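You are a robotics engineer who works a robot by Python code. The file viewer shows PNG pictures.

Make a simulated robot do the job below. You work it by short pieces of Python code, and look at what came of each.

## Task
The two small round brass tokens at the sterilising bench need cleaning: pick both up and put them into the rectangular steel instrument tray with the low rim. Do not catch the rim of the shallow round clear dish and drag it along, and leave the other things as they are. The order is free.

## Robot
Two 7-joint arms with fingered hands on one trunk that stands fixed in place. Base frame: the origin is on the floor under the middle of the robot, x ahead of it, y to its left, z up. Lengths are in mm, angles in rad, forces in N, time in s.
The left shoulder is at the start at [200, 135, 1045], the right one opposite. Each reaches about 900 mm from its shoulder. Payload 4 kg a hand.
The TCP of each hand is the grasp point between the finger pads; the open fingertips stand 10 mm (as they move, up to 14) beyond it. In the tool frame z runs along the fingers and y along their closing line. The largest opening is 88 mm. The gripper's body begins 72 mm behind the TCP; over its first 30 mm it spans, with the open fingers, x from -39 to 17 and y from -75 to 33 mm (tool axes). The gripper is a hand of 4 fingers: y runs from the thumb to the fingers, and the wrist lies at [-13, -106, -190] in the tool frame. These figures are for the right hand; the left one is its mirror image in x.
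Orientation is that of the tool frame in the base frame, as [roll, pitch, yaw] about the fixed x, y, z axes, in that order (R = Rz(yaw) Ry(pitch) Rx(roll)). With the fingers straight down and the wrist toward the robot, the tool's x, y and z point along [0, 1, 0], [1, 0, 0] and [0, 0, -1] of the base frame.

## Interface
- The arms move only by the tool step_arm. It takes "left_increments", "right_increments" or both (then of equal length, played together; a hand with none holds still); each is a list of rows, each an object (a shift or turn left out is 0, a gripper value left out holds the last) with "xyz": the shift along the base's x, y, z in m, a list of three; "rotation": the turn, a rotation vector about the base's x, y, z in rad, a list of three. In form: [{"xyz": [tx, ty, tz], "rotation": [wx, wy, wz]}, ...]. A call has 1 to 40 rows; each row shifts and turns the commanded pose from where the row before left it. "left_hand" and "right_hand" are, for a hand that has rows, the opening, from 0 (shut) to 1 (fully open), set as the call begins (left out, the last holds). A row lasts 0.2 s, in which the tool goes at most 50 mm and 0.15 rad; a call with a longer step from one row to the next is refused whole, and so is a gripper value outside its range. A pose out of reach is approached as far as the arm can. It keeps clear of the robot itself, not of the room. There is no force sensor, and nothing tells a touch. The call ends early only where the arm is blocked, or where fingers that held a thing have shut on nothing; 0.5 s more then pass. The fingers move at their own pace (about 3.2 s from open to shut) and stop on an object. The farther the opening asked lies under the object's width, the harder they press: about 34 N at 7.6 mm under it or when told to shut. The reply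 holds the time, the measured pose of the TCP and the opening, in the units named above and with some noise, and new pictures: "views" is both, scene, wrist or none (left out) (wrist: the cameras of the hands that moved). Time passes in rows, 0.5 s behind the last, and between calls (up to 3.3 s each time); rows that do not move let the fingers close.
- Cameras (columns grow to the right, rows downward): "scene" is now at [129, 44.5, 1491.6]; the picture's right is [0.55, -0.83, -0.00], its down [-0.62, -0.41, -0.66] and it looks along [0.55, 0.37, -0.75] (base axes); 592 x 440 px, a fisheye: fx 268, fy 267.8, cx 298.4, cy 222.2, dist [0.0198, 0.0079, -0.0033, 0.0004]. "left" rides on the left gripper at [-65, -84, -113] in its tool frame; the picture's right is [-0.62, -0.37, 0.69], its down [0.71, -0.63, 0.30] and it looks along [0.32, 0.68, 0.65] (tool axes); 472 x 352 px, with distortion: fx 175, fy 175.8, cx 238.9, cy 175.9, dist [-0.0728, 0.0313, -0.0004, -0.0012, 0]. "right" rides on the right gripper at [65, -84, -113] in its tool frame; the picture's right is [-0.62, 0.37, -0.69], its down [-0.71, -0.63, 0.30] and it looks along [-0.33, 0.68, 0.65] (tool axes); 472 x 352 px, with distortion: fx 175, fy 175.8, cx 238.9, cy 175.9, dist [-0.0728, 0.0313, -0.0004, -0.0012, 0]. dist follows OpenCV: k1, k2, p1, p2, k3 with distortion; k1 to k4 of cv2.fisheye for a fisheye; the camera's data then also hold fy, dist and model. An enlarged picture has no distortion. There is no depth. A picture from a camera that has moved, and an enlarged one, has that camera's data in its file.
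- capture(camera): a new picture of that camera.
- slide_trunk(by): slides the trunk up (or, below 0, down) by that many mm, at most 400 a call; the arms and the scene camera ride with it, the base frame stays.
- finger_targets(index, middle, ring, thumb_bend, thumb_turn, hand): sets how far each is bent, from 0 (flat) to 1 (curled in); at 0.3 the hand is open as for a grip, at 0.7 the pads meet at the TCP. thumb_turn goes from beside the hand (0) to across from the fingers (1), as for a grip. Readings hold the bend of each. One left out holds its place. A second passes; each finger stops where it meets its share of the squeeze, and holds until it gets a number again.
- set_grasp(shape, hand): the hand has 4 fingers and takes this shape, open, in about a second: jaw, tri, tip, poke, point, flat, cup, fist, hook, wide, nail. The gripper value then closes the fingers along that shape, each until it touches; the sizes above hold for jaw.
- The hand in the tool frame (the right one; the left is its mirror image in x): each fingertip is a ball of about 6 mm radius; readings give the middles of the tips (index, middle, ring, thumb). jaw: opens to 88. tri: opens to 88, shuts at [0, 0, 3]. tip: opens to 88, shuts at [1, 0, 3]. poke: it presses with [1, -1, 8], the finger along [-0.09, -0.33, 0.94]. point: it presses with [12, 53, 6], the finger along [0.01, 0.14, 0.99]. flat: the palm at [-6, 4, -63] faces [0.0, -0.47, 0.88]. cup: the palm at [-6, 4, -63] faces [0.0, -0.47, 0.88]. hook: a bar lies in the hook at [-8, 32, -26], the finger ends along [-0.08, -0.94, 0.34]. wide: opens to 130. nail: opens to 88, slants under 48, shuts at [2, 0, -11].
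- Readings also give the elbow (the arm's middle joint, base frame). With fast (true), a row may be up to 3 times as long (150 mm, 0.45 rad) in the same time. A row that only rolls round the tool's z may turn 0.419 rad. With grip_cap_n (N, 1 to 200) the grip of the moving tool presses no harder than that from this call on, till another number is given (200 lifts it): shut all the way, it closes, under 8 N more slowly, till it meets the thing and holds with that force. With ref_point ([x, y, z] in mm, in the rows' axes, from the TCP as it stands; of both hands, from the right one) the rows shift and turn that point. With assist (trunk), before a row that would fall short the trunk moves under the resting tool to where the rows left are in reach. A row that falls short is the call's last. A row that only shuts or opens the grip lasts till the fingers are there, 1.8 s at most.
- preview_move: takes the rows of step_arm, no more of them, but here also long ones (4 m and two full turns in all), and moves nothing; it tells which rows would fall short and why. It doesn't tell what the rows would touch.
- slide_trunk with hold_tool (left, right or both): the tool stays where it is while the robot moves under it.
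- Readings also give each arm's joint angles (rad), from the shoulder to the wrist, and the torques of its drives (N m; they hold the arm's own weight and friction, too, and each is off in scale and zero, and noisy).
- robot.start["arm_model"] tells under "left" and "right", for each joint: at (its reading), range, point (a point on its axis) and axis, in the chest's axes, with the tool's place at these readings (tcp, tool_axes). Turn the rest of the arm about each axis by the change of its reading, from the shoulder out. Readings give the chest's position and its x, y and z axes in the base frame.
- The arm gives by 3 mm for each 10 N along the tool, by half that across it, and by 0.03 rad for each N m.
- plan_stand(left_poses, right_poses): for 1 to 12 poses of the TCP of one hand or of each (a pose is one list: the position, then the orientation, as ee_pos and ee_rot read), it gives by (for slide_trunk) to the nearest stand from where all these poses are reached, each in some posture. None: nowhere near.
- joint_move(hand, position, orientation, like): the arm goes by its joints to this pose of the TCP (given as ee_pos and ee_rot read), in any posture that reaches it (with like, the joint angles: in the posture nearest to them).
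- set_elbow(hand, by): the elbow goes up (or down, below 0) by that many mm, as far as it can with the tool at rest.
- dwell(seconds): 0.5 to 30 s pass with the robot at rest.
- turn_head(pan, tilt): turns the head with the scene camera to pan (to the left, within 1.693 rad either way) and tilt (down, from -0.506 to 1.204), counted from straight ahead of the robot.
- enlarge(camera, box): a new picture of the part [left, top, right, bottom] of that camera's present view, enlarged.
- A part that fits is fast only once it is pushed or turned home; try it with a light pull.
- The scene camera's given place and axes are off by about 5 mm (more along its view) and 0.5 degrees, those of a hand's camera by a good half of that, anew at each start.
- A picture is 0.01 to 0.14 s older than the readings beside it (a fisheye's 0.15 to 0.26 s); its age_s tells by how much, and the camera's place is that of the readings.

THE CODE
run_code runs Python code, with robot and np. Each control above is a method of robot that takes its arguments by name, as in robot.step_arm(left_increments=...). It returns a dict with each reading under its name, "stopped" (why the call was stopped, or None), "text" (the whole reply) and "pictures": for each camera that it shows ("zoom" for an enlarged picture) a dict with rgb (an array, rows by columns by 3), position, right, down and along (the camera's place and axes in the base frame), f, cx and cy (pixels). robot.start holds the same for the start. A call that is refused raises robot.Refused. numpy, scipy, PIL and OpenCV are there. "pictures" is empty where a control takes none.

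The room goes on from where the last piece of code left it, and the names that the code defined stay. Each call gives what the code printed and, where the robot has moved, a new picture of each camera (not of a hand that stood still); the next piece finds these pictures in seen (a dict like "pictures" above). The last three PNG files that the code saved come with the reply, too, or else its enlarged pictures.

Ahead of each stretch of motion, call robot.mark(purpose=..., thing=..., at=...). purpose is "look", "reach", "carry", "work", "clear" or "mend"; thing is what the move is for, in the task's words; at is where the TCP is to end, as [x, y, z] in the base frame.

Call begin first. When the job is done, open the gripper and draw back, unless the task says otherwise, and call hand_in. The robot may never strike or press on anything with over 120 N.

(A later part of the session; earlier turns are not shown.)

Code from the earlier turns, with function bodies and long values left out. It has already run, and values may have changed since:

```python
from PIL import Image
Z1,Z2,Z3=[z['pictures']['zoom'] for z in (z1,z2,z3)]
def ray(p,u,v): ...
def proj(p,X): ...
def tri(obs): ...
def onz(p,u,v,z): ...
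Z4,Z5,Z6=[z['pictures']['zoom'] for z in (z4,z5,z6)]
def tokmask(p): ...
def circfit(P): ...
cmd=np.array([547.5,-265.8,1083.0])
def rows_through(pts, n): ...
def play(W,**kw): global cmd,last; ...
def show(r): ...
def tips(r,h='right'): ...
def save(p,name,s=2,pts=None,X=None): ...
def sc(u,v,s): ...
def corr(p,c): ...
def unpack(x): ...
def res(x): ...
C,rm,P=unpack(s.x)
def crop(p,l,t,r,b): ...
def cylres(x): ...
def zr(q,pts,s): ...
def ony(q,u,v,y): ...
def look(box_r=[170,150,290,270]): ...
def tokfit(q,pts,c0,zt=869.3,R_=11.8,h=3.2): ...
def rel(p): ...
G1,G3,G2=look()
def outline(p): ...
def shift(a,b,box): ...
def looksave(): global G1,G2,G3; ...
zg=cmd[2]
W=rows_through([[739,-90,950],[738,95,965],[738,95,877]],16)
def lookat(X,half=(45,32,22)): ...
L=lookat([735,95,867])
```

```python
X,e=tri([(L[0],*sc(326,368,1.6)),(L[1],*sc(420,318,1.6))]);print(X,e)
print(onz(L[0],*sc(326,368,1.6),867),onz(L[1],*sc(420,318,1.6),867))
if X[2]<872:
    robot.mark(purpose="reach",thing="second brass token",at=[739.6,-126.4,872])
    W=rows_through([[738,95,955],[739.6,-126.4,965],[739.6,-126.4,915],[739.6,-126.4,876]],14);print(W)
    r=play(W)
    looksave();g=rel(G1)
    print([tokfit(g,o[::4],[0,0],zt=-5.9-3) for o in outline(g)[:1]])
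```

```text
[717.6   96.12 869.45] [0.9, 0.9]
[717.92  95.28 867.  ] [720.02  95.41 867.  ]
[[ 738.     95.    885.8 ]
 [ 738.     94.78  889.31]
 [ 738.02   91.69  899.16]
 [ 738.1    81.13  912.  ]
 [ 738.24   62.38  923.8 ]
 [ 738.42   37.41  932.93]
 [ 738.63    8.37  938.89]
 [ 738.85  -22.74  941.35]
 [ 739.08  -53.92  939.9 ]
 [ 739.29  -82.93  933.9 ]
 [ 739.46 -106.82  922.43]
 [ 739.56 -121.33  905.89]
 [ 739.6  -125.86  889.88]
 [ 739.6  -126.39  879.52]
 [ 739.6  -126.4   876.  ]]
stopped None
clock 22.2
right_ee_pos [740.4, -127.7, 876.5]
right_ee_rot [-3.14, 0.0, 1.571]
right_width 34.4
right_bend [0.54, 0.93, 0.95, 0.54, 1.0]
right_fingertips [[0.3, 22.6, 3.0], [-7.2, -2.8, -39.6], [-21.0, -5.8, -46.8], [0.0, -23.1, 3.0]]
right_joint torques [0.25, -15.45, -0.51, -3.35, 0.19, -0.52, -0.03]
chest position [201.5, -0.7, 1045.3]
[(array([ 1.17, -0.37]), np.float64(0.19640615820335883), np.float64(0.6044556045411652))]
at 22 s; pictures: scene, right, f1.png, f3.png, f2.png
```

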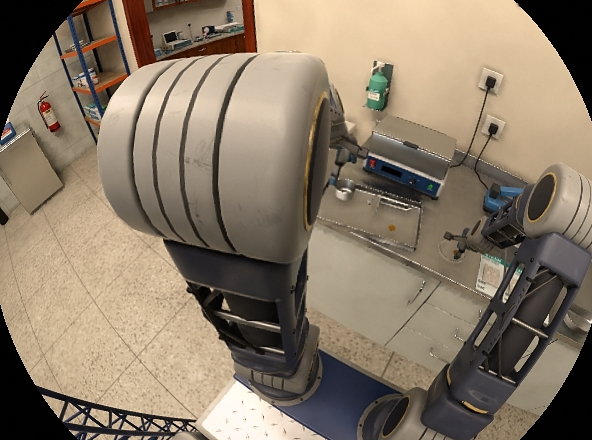

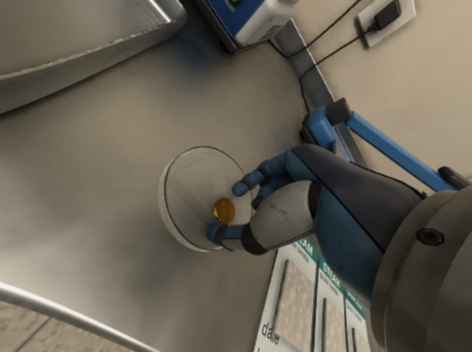

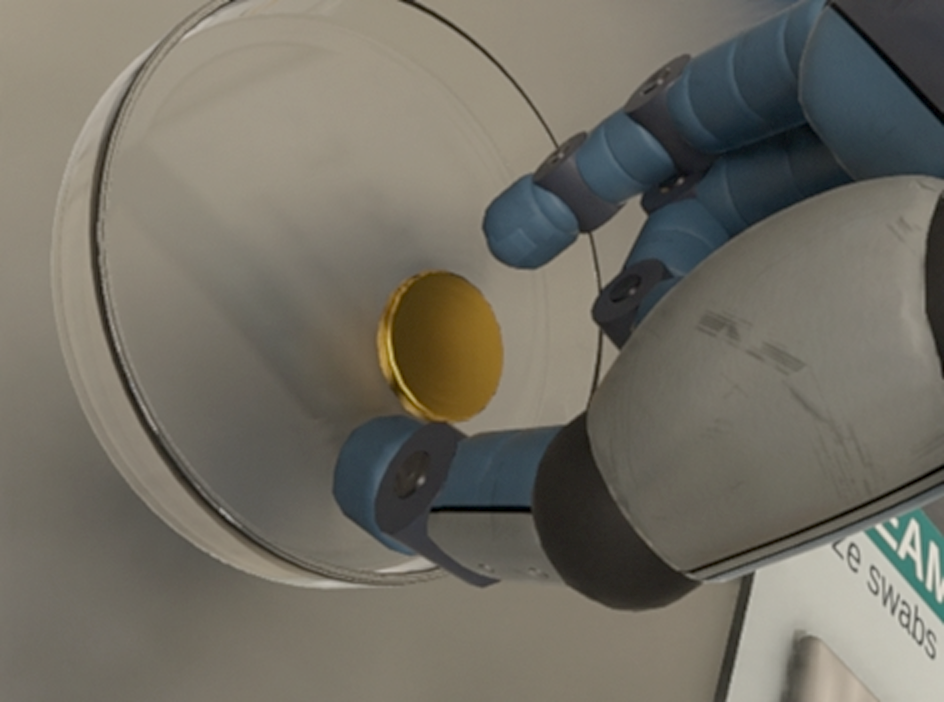

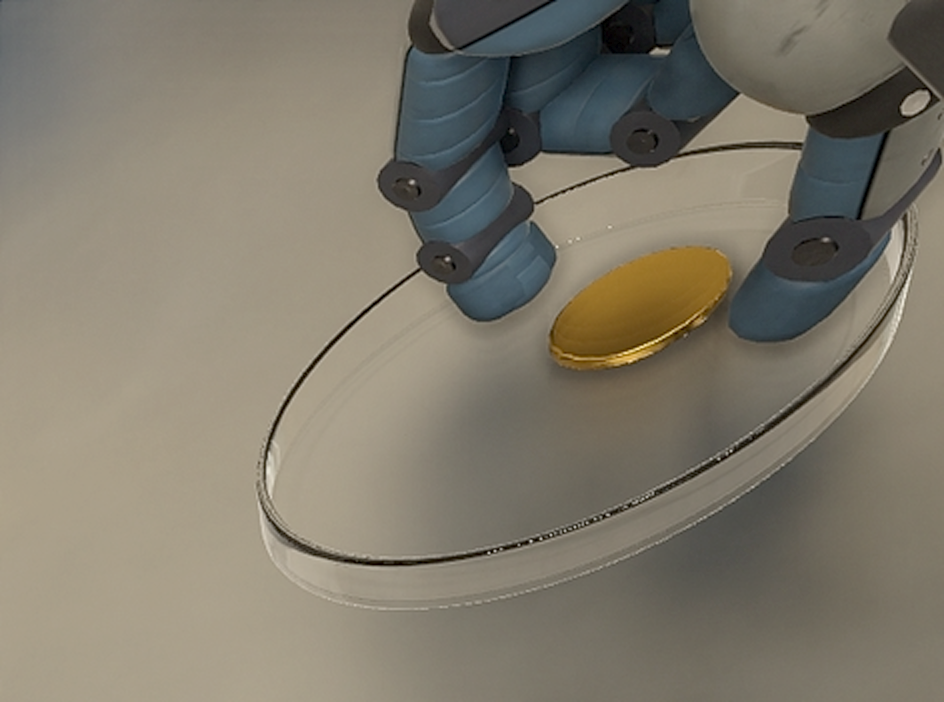

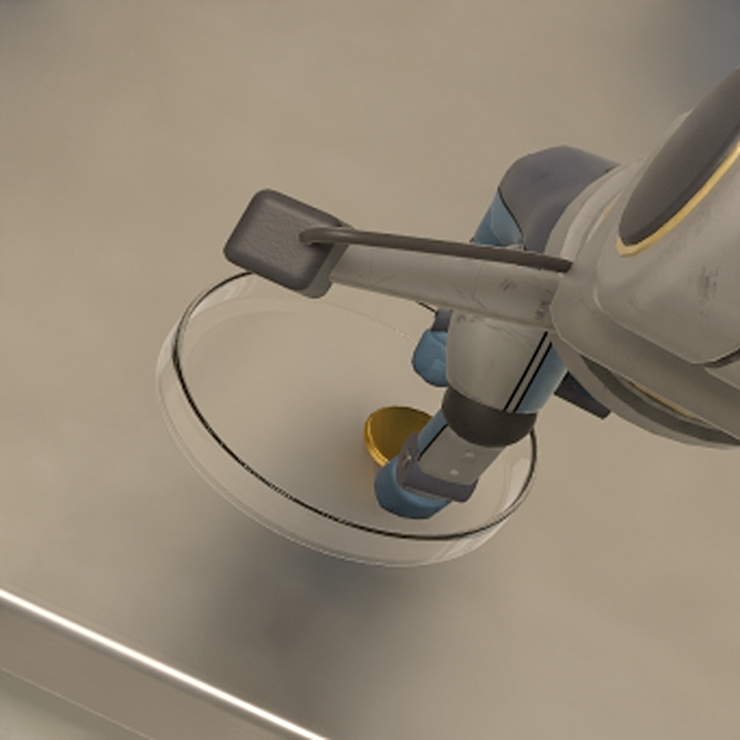

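```python
r=play(np.array([cmd,cmd+[0.2,-0.1,-2.6],[739.9,-126.6,zg]]))
r=play(np.array([cmd]*3),right_hand=0,grip_cap_n=5)
if 4<r['right_width']<24:
    robot.mark(purpose="carry",thing="second brass token",at=[752,60,875])
    r=play(np.array([cmd,cmd+[0,0,4],cmd+[0,0,10],cmd+[0,0,14]]))
looksave()
```

```text
stopped None
clock 22.8
right_ee_pos [738.8, -127.9, 873.5]
right_ee_rot [3.14, 0.0, 1.571]
right_width 34.4
right_bend [0.54, 0.93, 0.95, 0.54, 1.0]
right_fingertips [[0.3, 22.6, 3.0], [-7.2, -2.8, -39.6], [-21.0, -5.8, -46.8], [0.0, -23.1, 3.0]]
right_joint torques [1.25, -13.42, -0.22, -2.29, 0.01, -0.21, -0.1]
chest position [201.4, -0.6, 1045.4]
stopped None
clock 24.5
right_ee_pos [740.1, -127.8, 873.4]
right_ee_rot [3.139, -0.001, 1.57]
right_width 12.7
right_bend [0.66, 0.97, 0.99, 0.64, 1.0]
right_fingertips [[1.0, 9.6, 2.4], [-7.1, -2.9, -45.6], [-21.3, -5.8, -51.0], [-0.8, -11.2, 1.5]]
right_joint torques [0.99, -12.55, -0.38, -1.64, 0.07, 0.08, -0.09]
chest position [201.4, -0.6, 1045.3]
stopped None
clock 25.6
right_ee_pos [738.9, -126.8, 886.7]
right_ee_rot [-3.14, 0.001, 1.57]
right_width 11.2
right_bend [0.66, 0.98, 1.0, 0.64, 1.0]
right_fingertips [[1.0, 9.6, 2.4], [-7.6, -3.0, -46.4], [-20.9, -5.0, -52.4], [-0.8, -11.2, 1.5]]
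right_joint torques [0.32, -14.93, -0.61, -3.07, 0.2, -0.44, -0.03]
chest position [201.5, -0.6, 1045.3]
at 26 s; pictures: scene, right, f1.png, f3.png, f2.png
```

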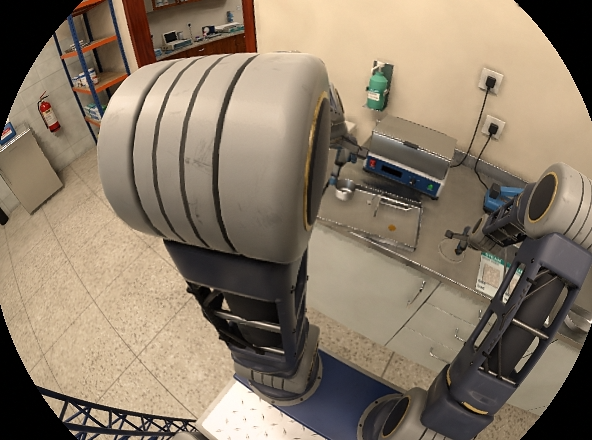

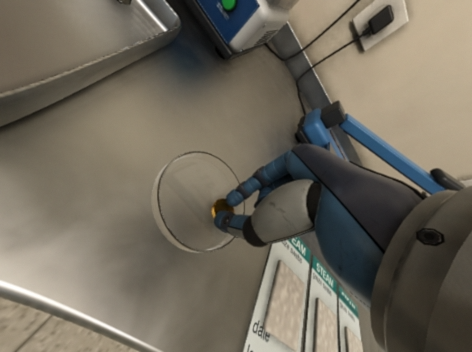

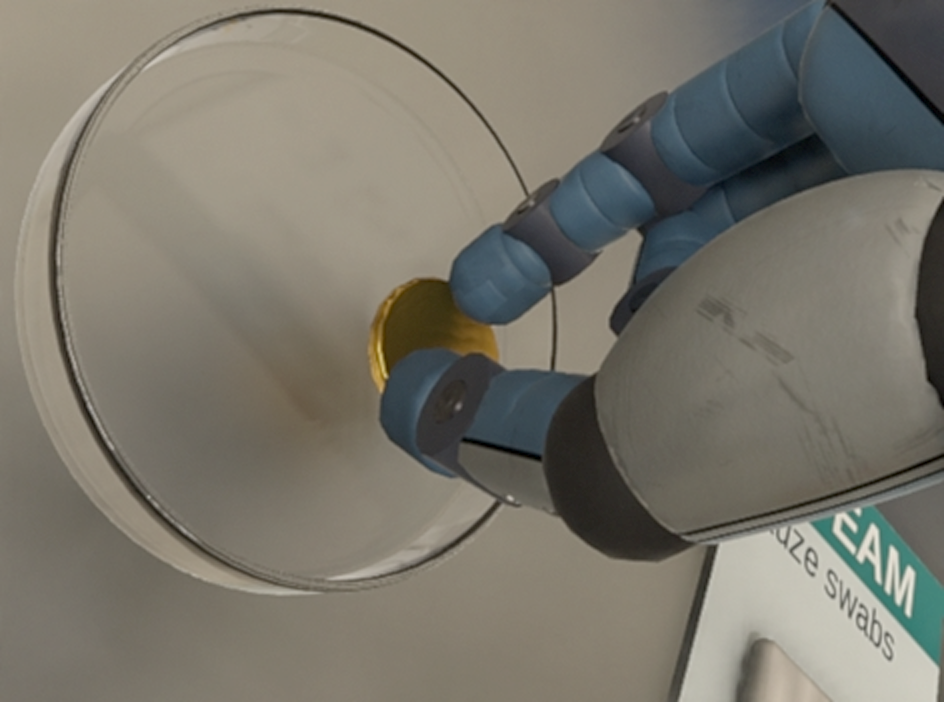

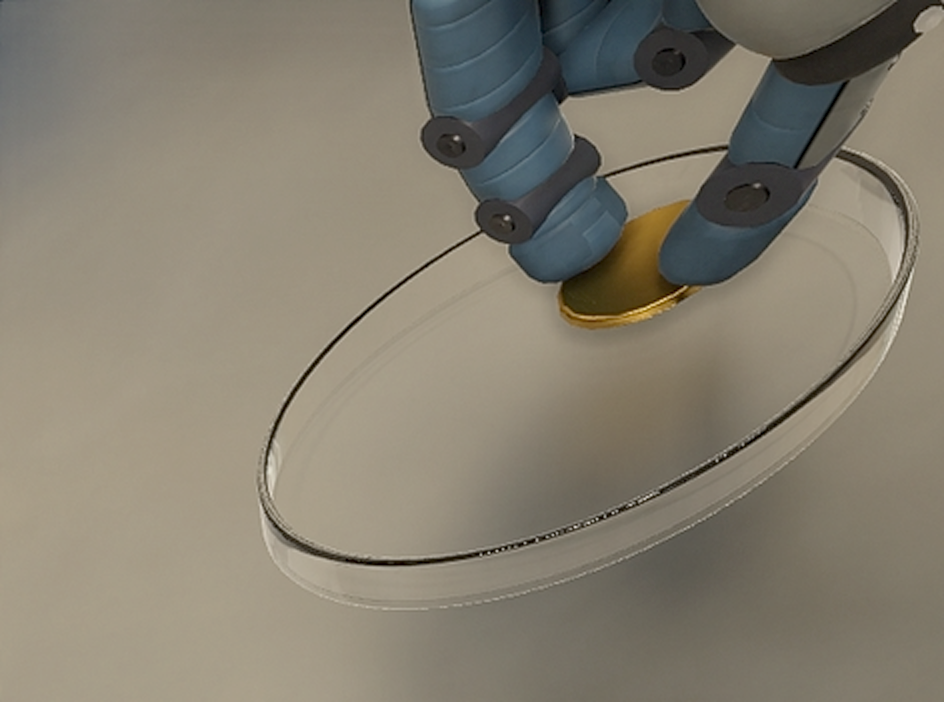

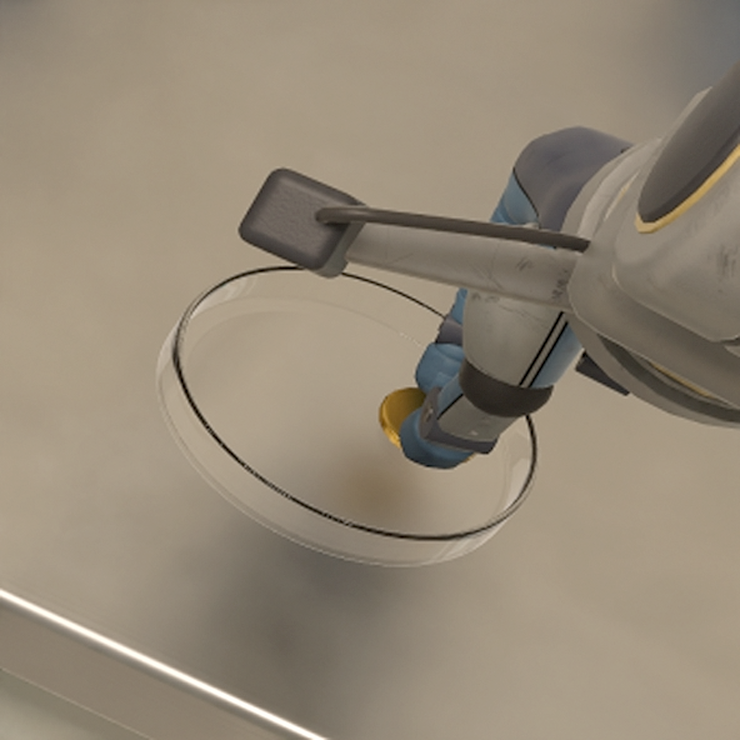

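```python
robot.mark(purpose="carry",thing="second brass token",at=[750,62,873.5])
W=rows_through([[740,-126,945],[750,62,970],[750,62,873.5]],16);print(W[8:])
r=play(W)
L=lookat(cmd-[0,0,8],half=(70,40,22))
```

```text
[[745.31 -26.02 938.14]
 [746.58  -2.19 936.26]
 [747.77  20.03 930.43]
 [748.76  38.7  920.48]
 [749.46  51.79 907.38]
 [749.83  58.77 893.85]
 [749.97  61.38 882.82]
 [750.    61.96 875.86]
 [750.    62.   873.5 ]]
stopped None
clock 28.9
right_ee_pos [747.7, 61.6, 874.8]
right_ee_rot [-3.141, 0.001, 1.57]
right_width 11.2
right_bend [0.66, 0.97, 1.0, 0.64, 1.0]
right_fingertips [[1.0, 9.6, 2.4], [-7.7, -3.0, -44.9], [-20.9, -5.0, -52.4], [-0.8, -11.2, 1.5]]
right_joint torques [0.96, -13.74, -1.96, -2.45, 0.19, -0.19, -0.03]
chest position [201.4, -0.4, 1045.4]
at 29 s; pictures: scene, right, f1.png, f3.png, f2.png
```

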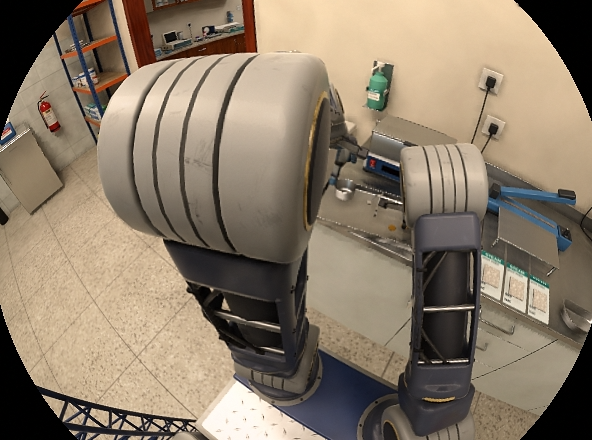

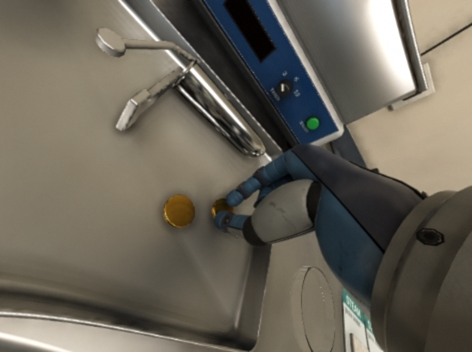

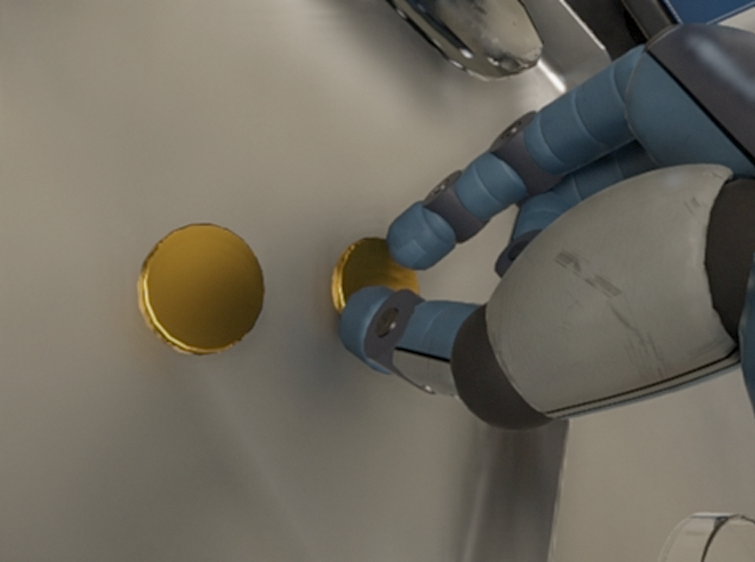

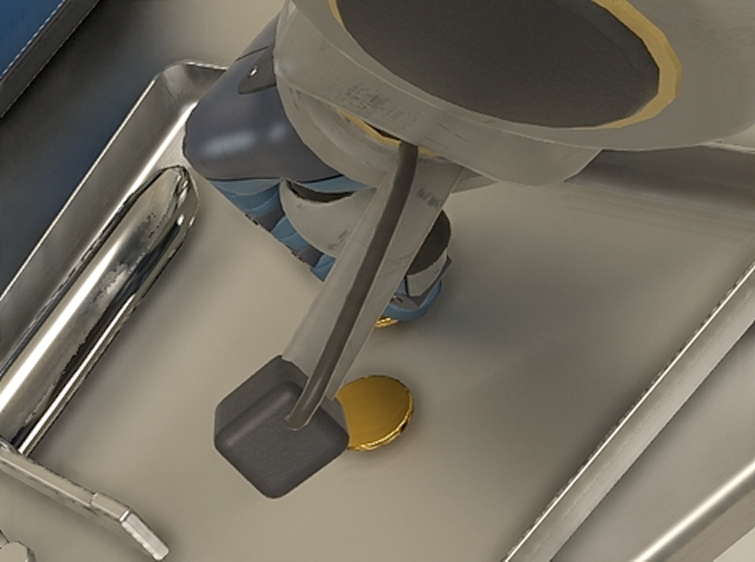

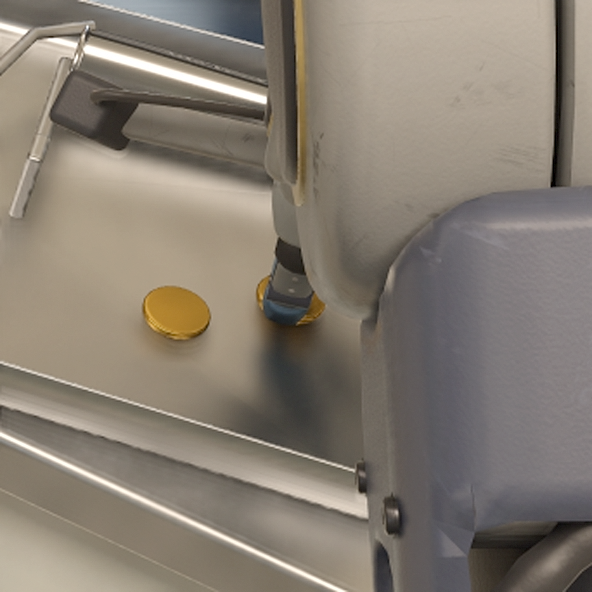

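```python
robot.mark(purpose="clear",thing="second brass token",at=[620,-130,1030])
r=play(np.array([cmd,cmd,cmd+[0,0,4],cmd+[0,0,12],cmd+[0,0,22]]),right_hand=33/88)
L=lookat([735,70,867],half=(70,40,22))
```

```text
stopped None
clock 30.8
right_ee_pos [748.2, 62.3, 895.5]
right_ee_rot [-3.138, 0.001, 1.57]
right_width 34.2
right_bend [0.54, 0.93, 0.95, 0.54, 1.0]
right_fingertips [[0.1, 23.0, 2.6], [-8.3, -2.4, -39.8], [-21.0, -6.3, -46.8], [0.0, -24.1, 2.3]]
right_joint torques [1.16, -16.47, -2.76, -3.83, 0.02, -0.4, -0.09]
chest position [201.4, -0.4, 1045.3]
at 31 s; pictures: scene, right, f1.png, f3.png, f2.png
```

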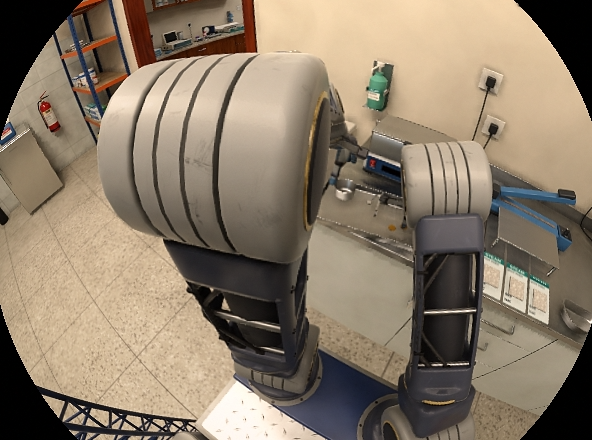

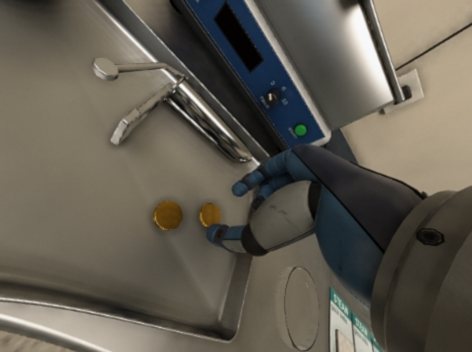

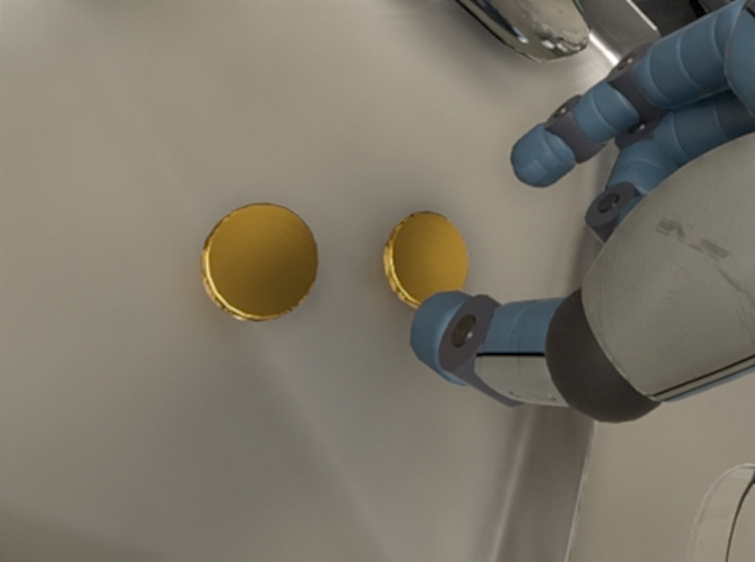

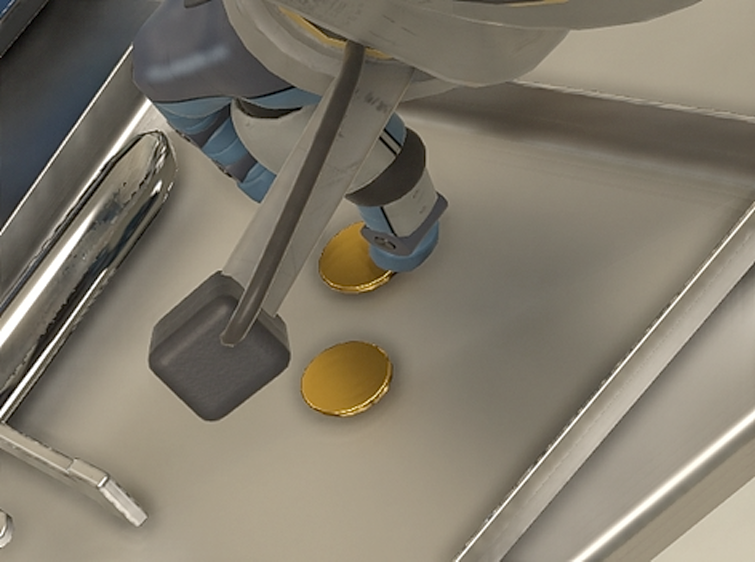

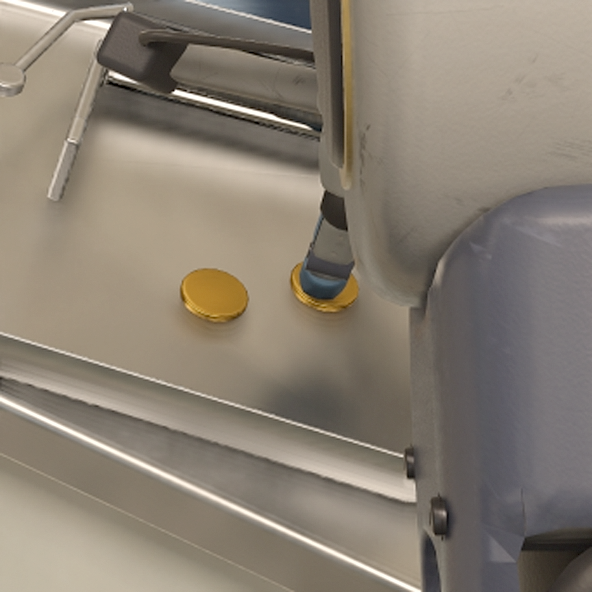

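```python
r=play(rows_through([[750,62,1000],[620,-130,1030]],11),right_hand=1)
n4=robot.enlarge(camera='scene',box=[310,160,440,270])['pictures']['zoom']
n5=robot.enlarge(camera='left',box=[225,80,420,260])['pictures']['zoom']
n3=robot.enlarge(camera='left',box=[382,0,472,80])['pictures']['zoom']
for i,(a,b) in enumerate(((Z4,n4),(Z5,n5),(Z3,n3))): Image.fromarray(np.hstack([a['rgb'],b['rgb']])).save(f'cmp{i}.png')
```

```text
stopped None
clock 33.3
right_ee_pos [618.4, -129.8, 1029.4]
right_ee_rot [-3.14, 0.001, 1.568]
right_width 82.9
right_bend [0.3, 0.93, 0.95, 0.34, 0.98]
right_fingertips [[0.1, 48.8, 2.3], [-8.3, -2.4, -39.8], [-21.0, -6.3, -46.8], [-0.3, -50.2, 0.4]]
right_joint torques [0.55, -5.95, -0.71, -4.54, 0.06, -0.38, -0.03]
chest position [201.2, -0.6, 1045.3]
at 33 s; pictures: scene, right, cmp0.png, cmp1.png, cmp2.png
```

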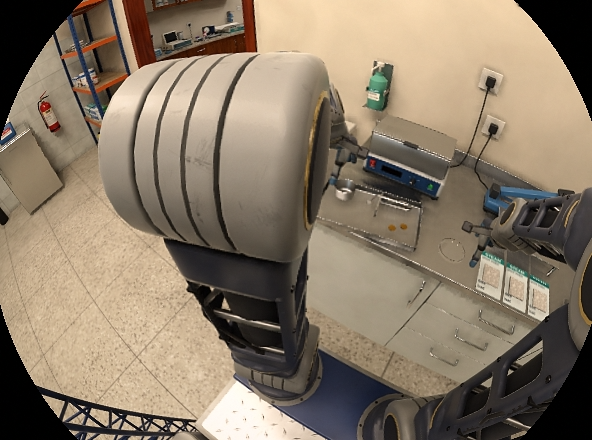

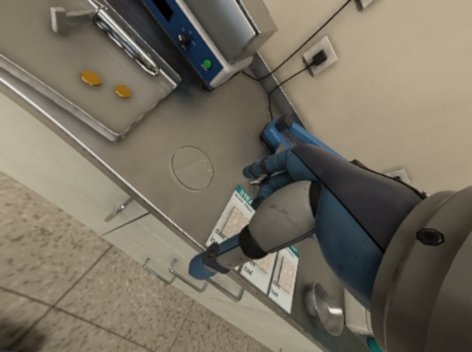

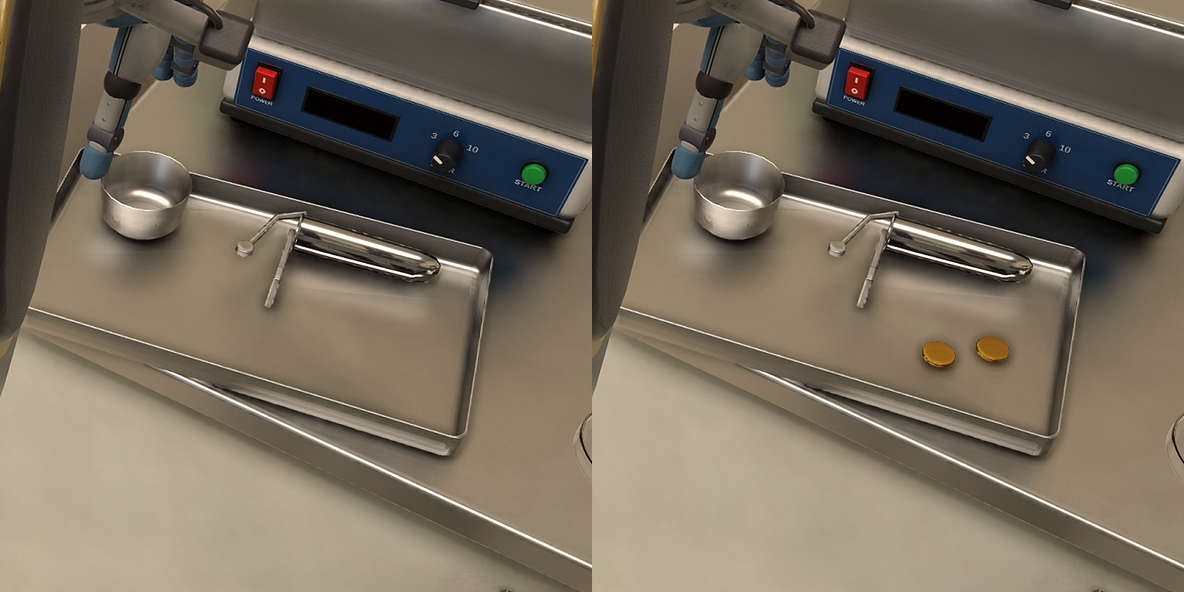

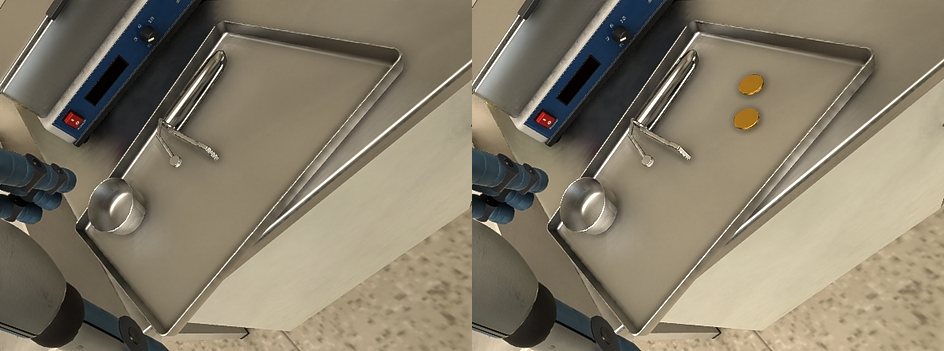

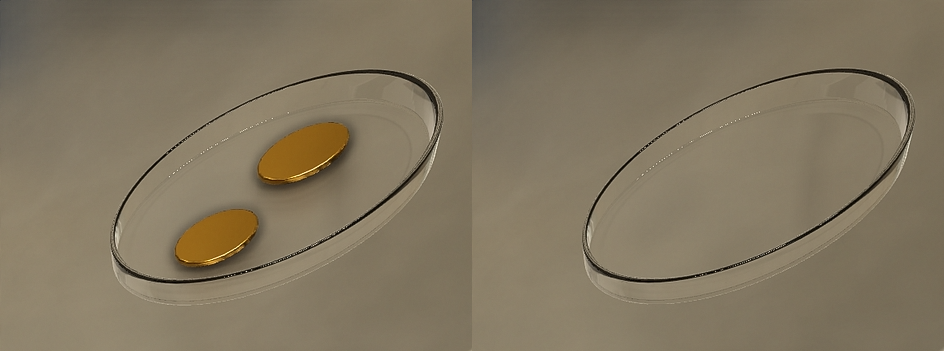

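Request:
hand_in()

```text
Handed in.
```

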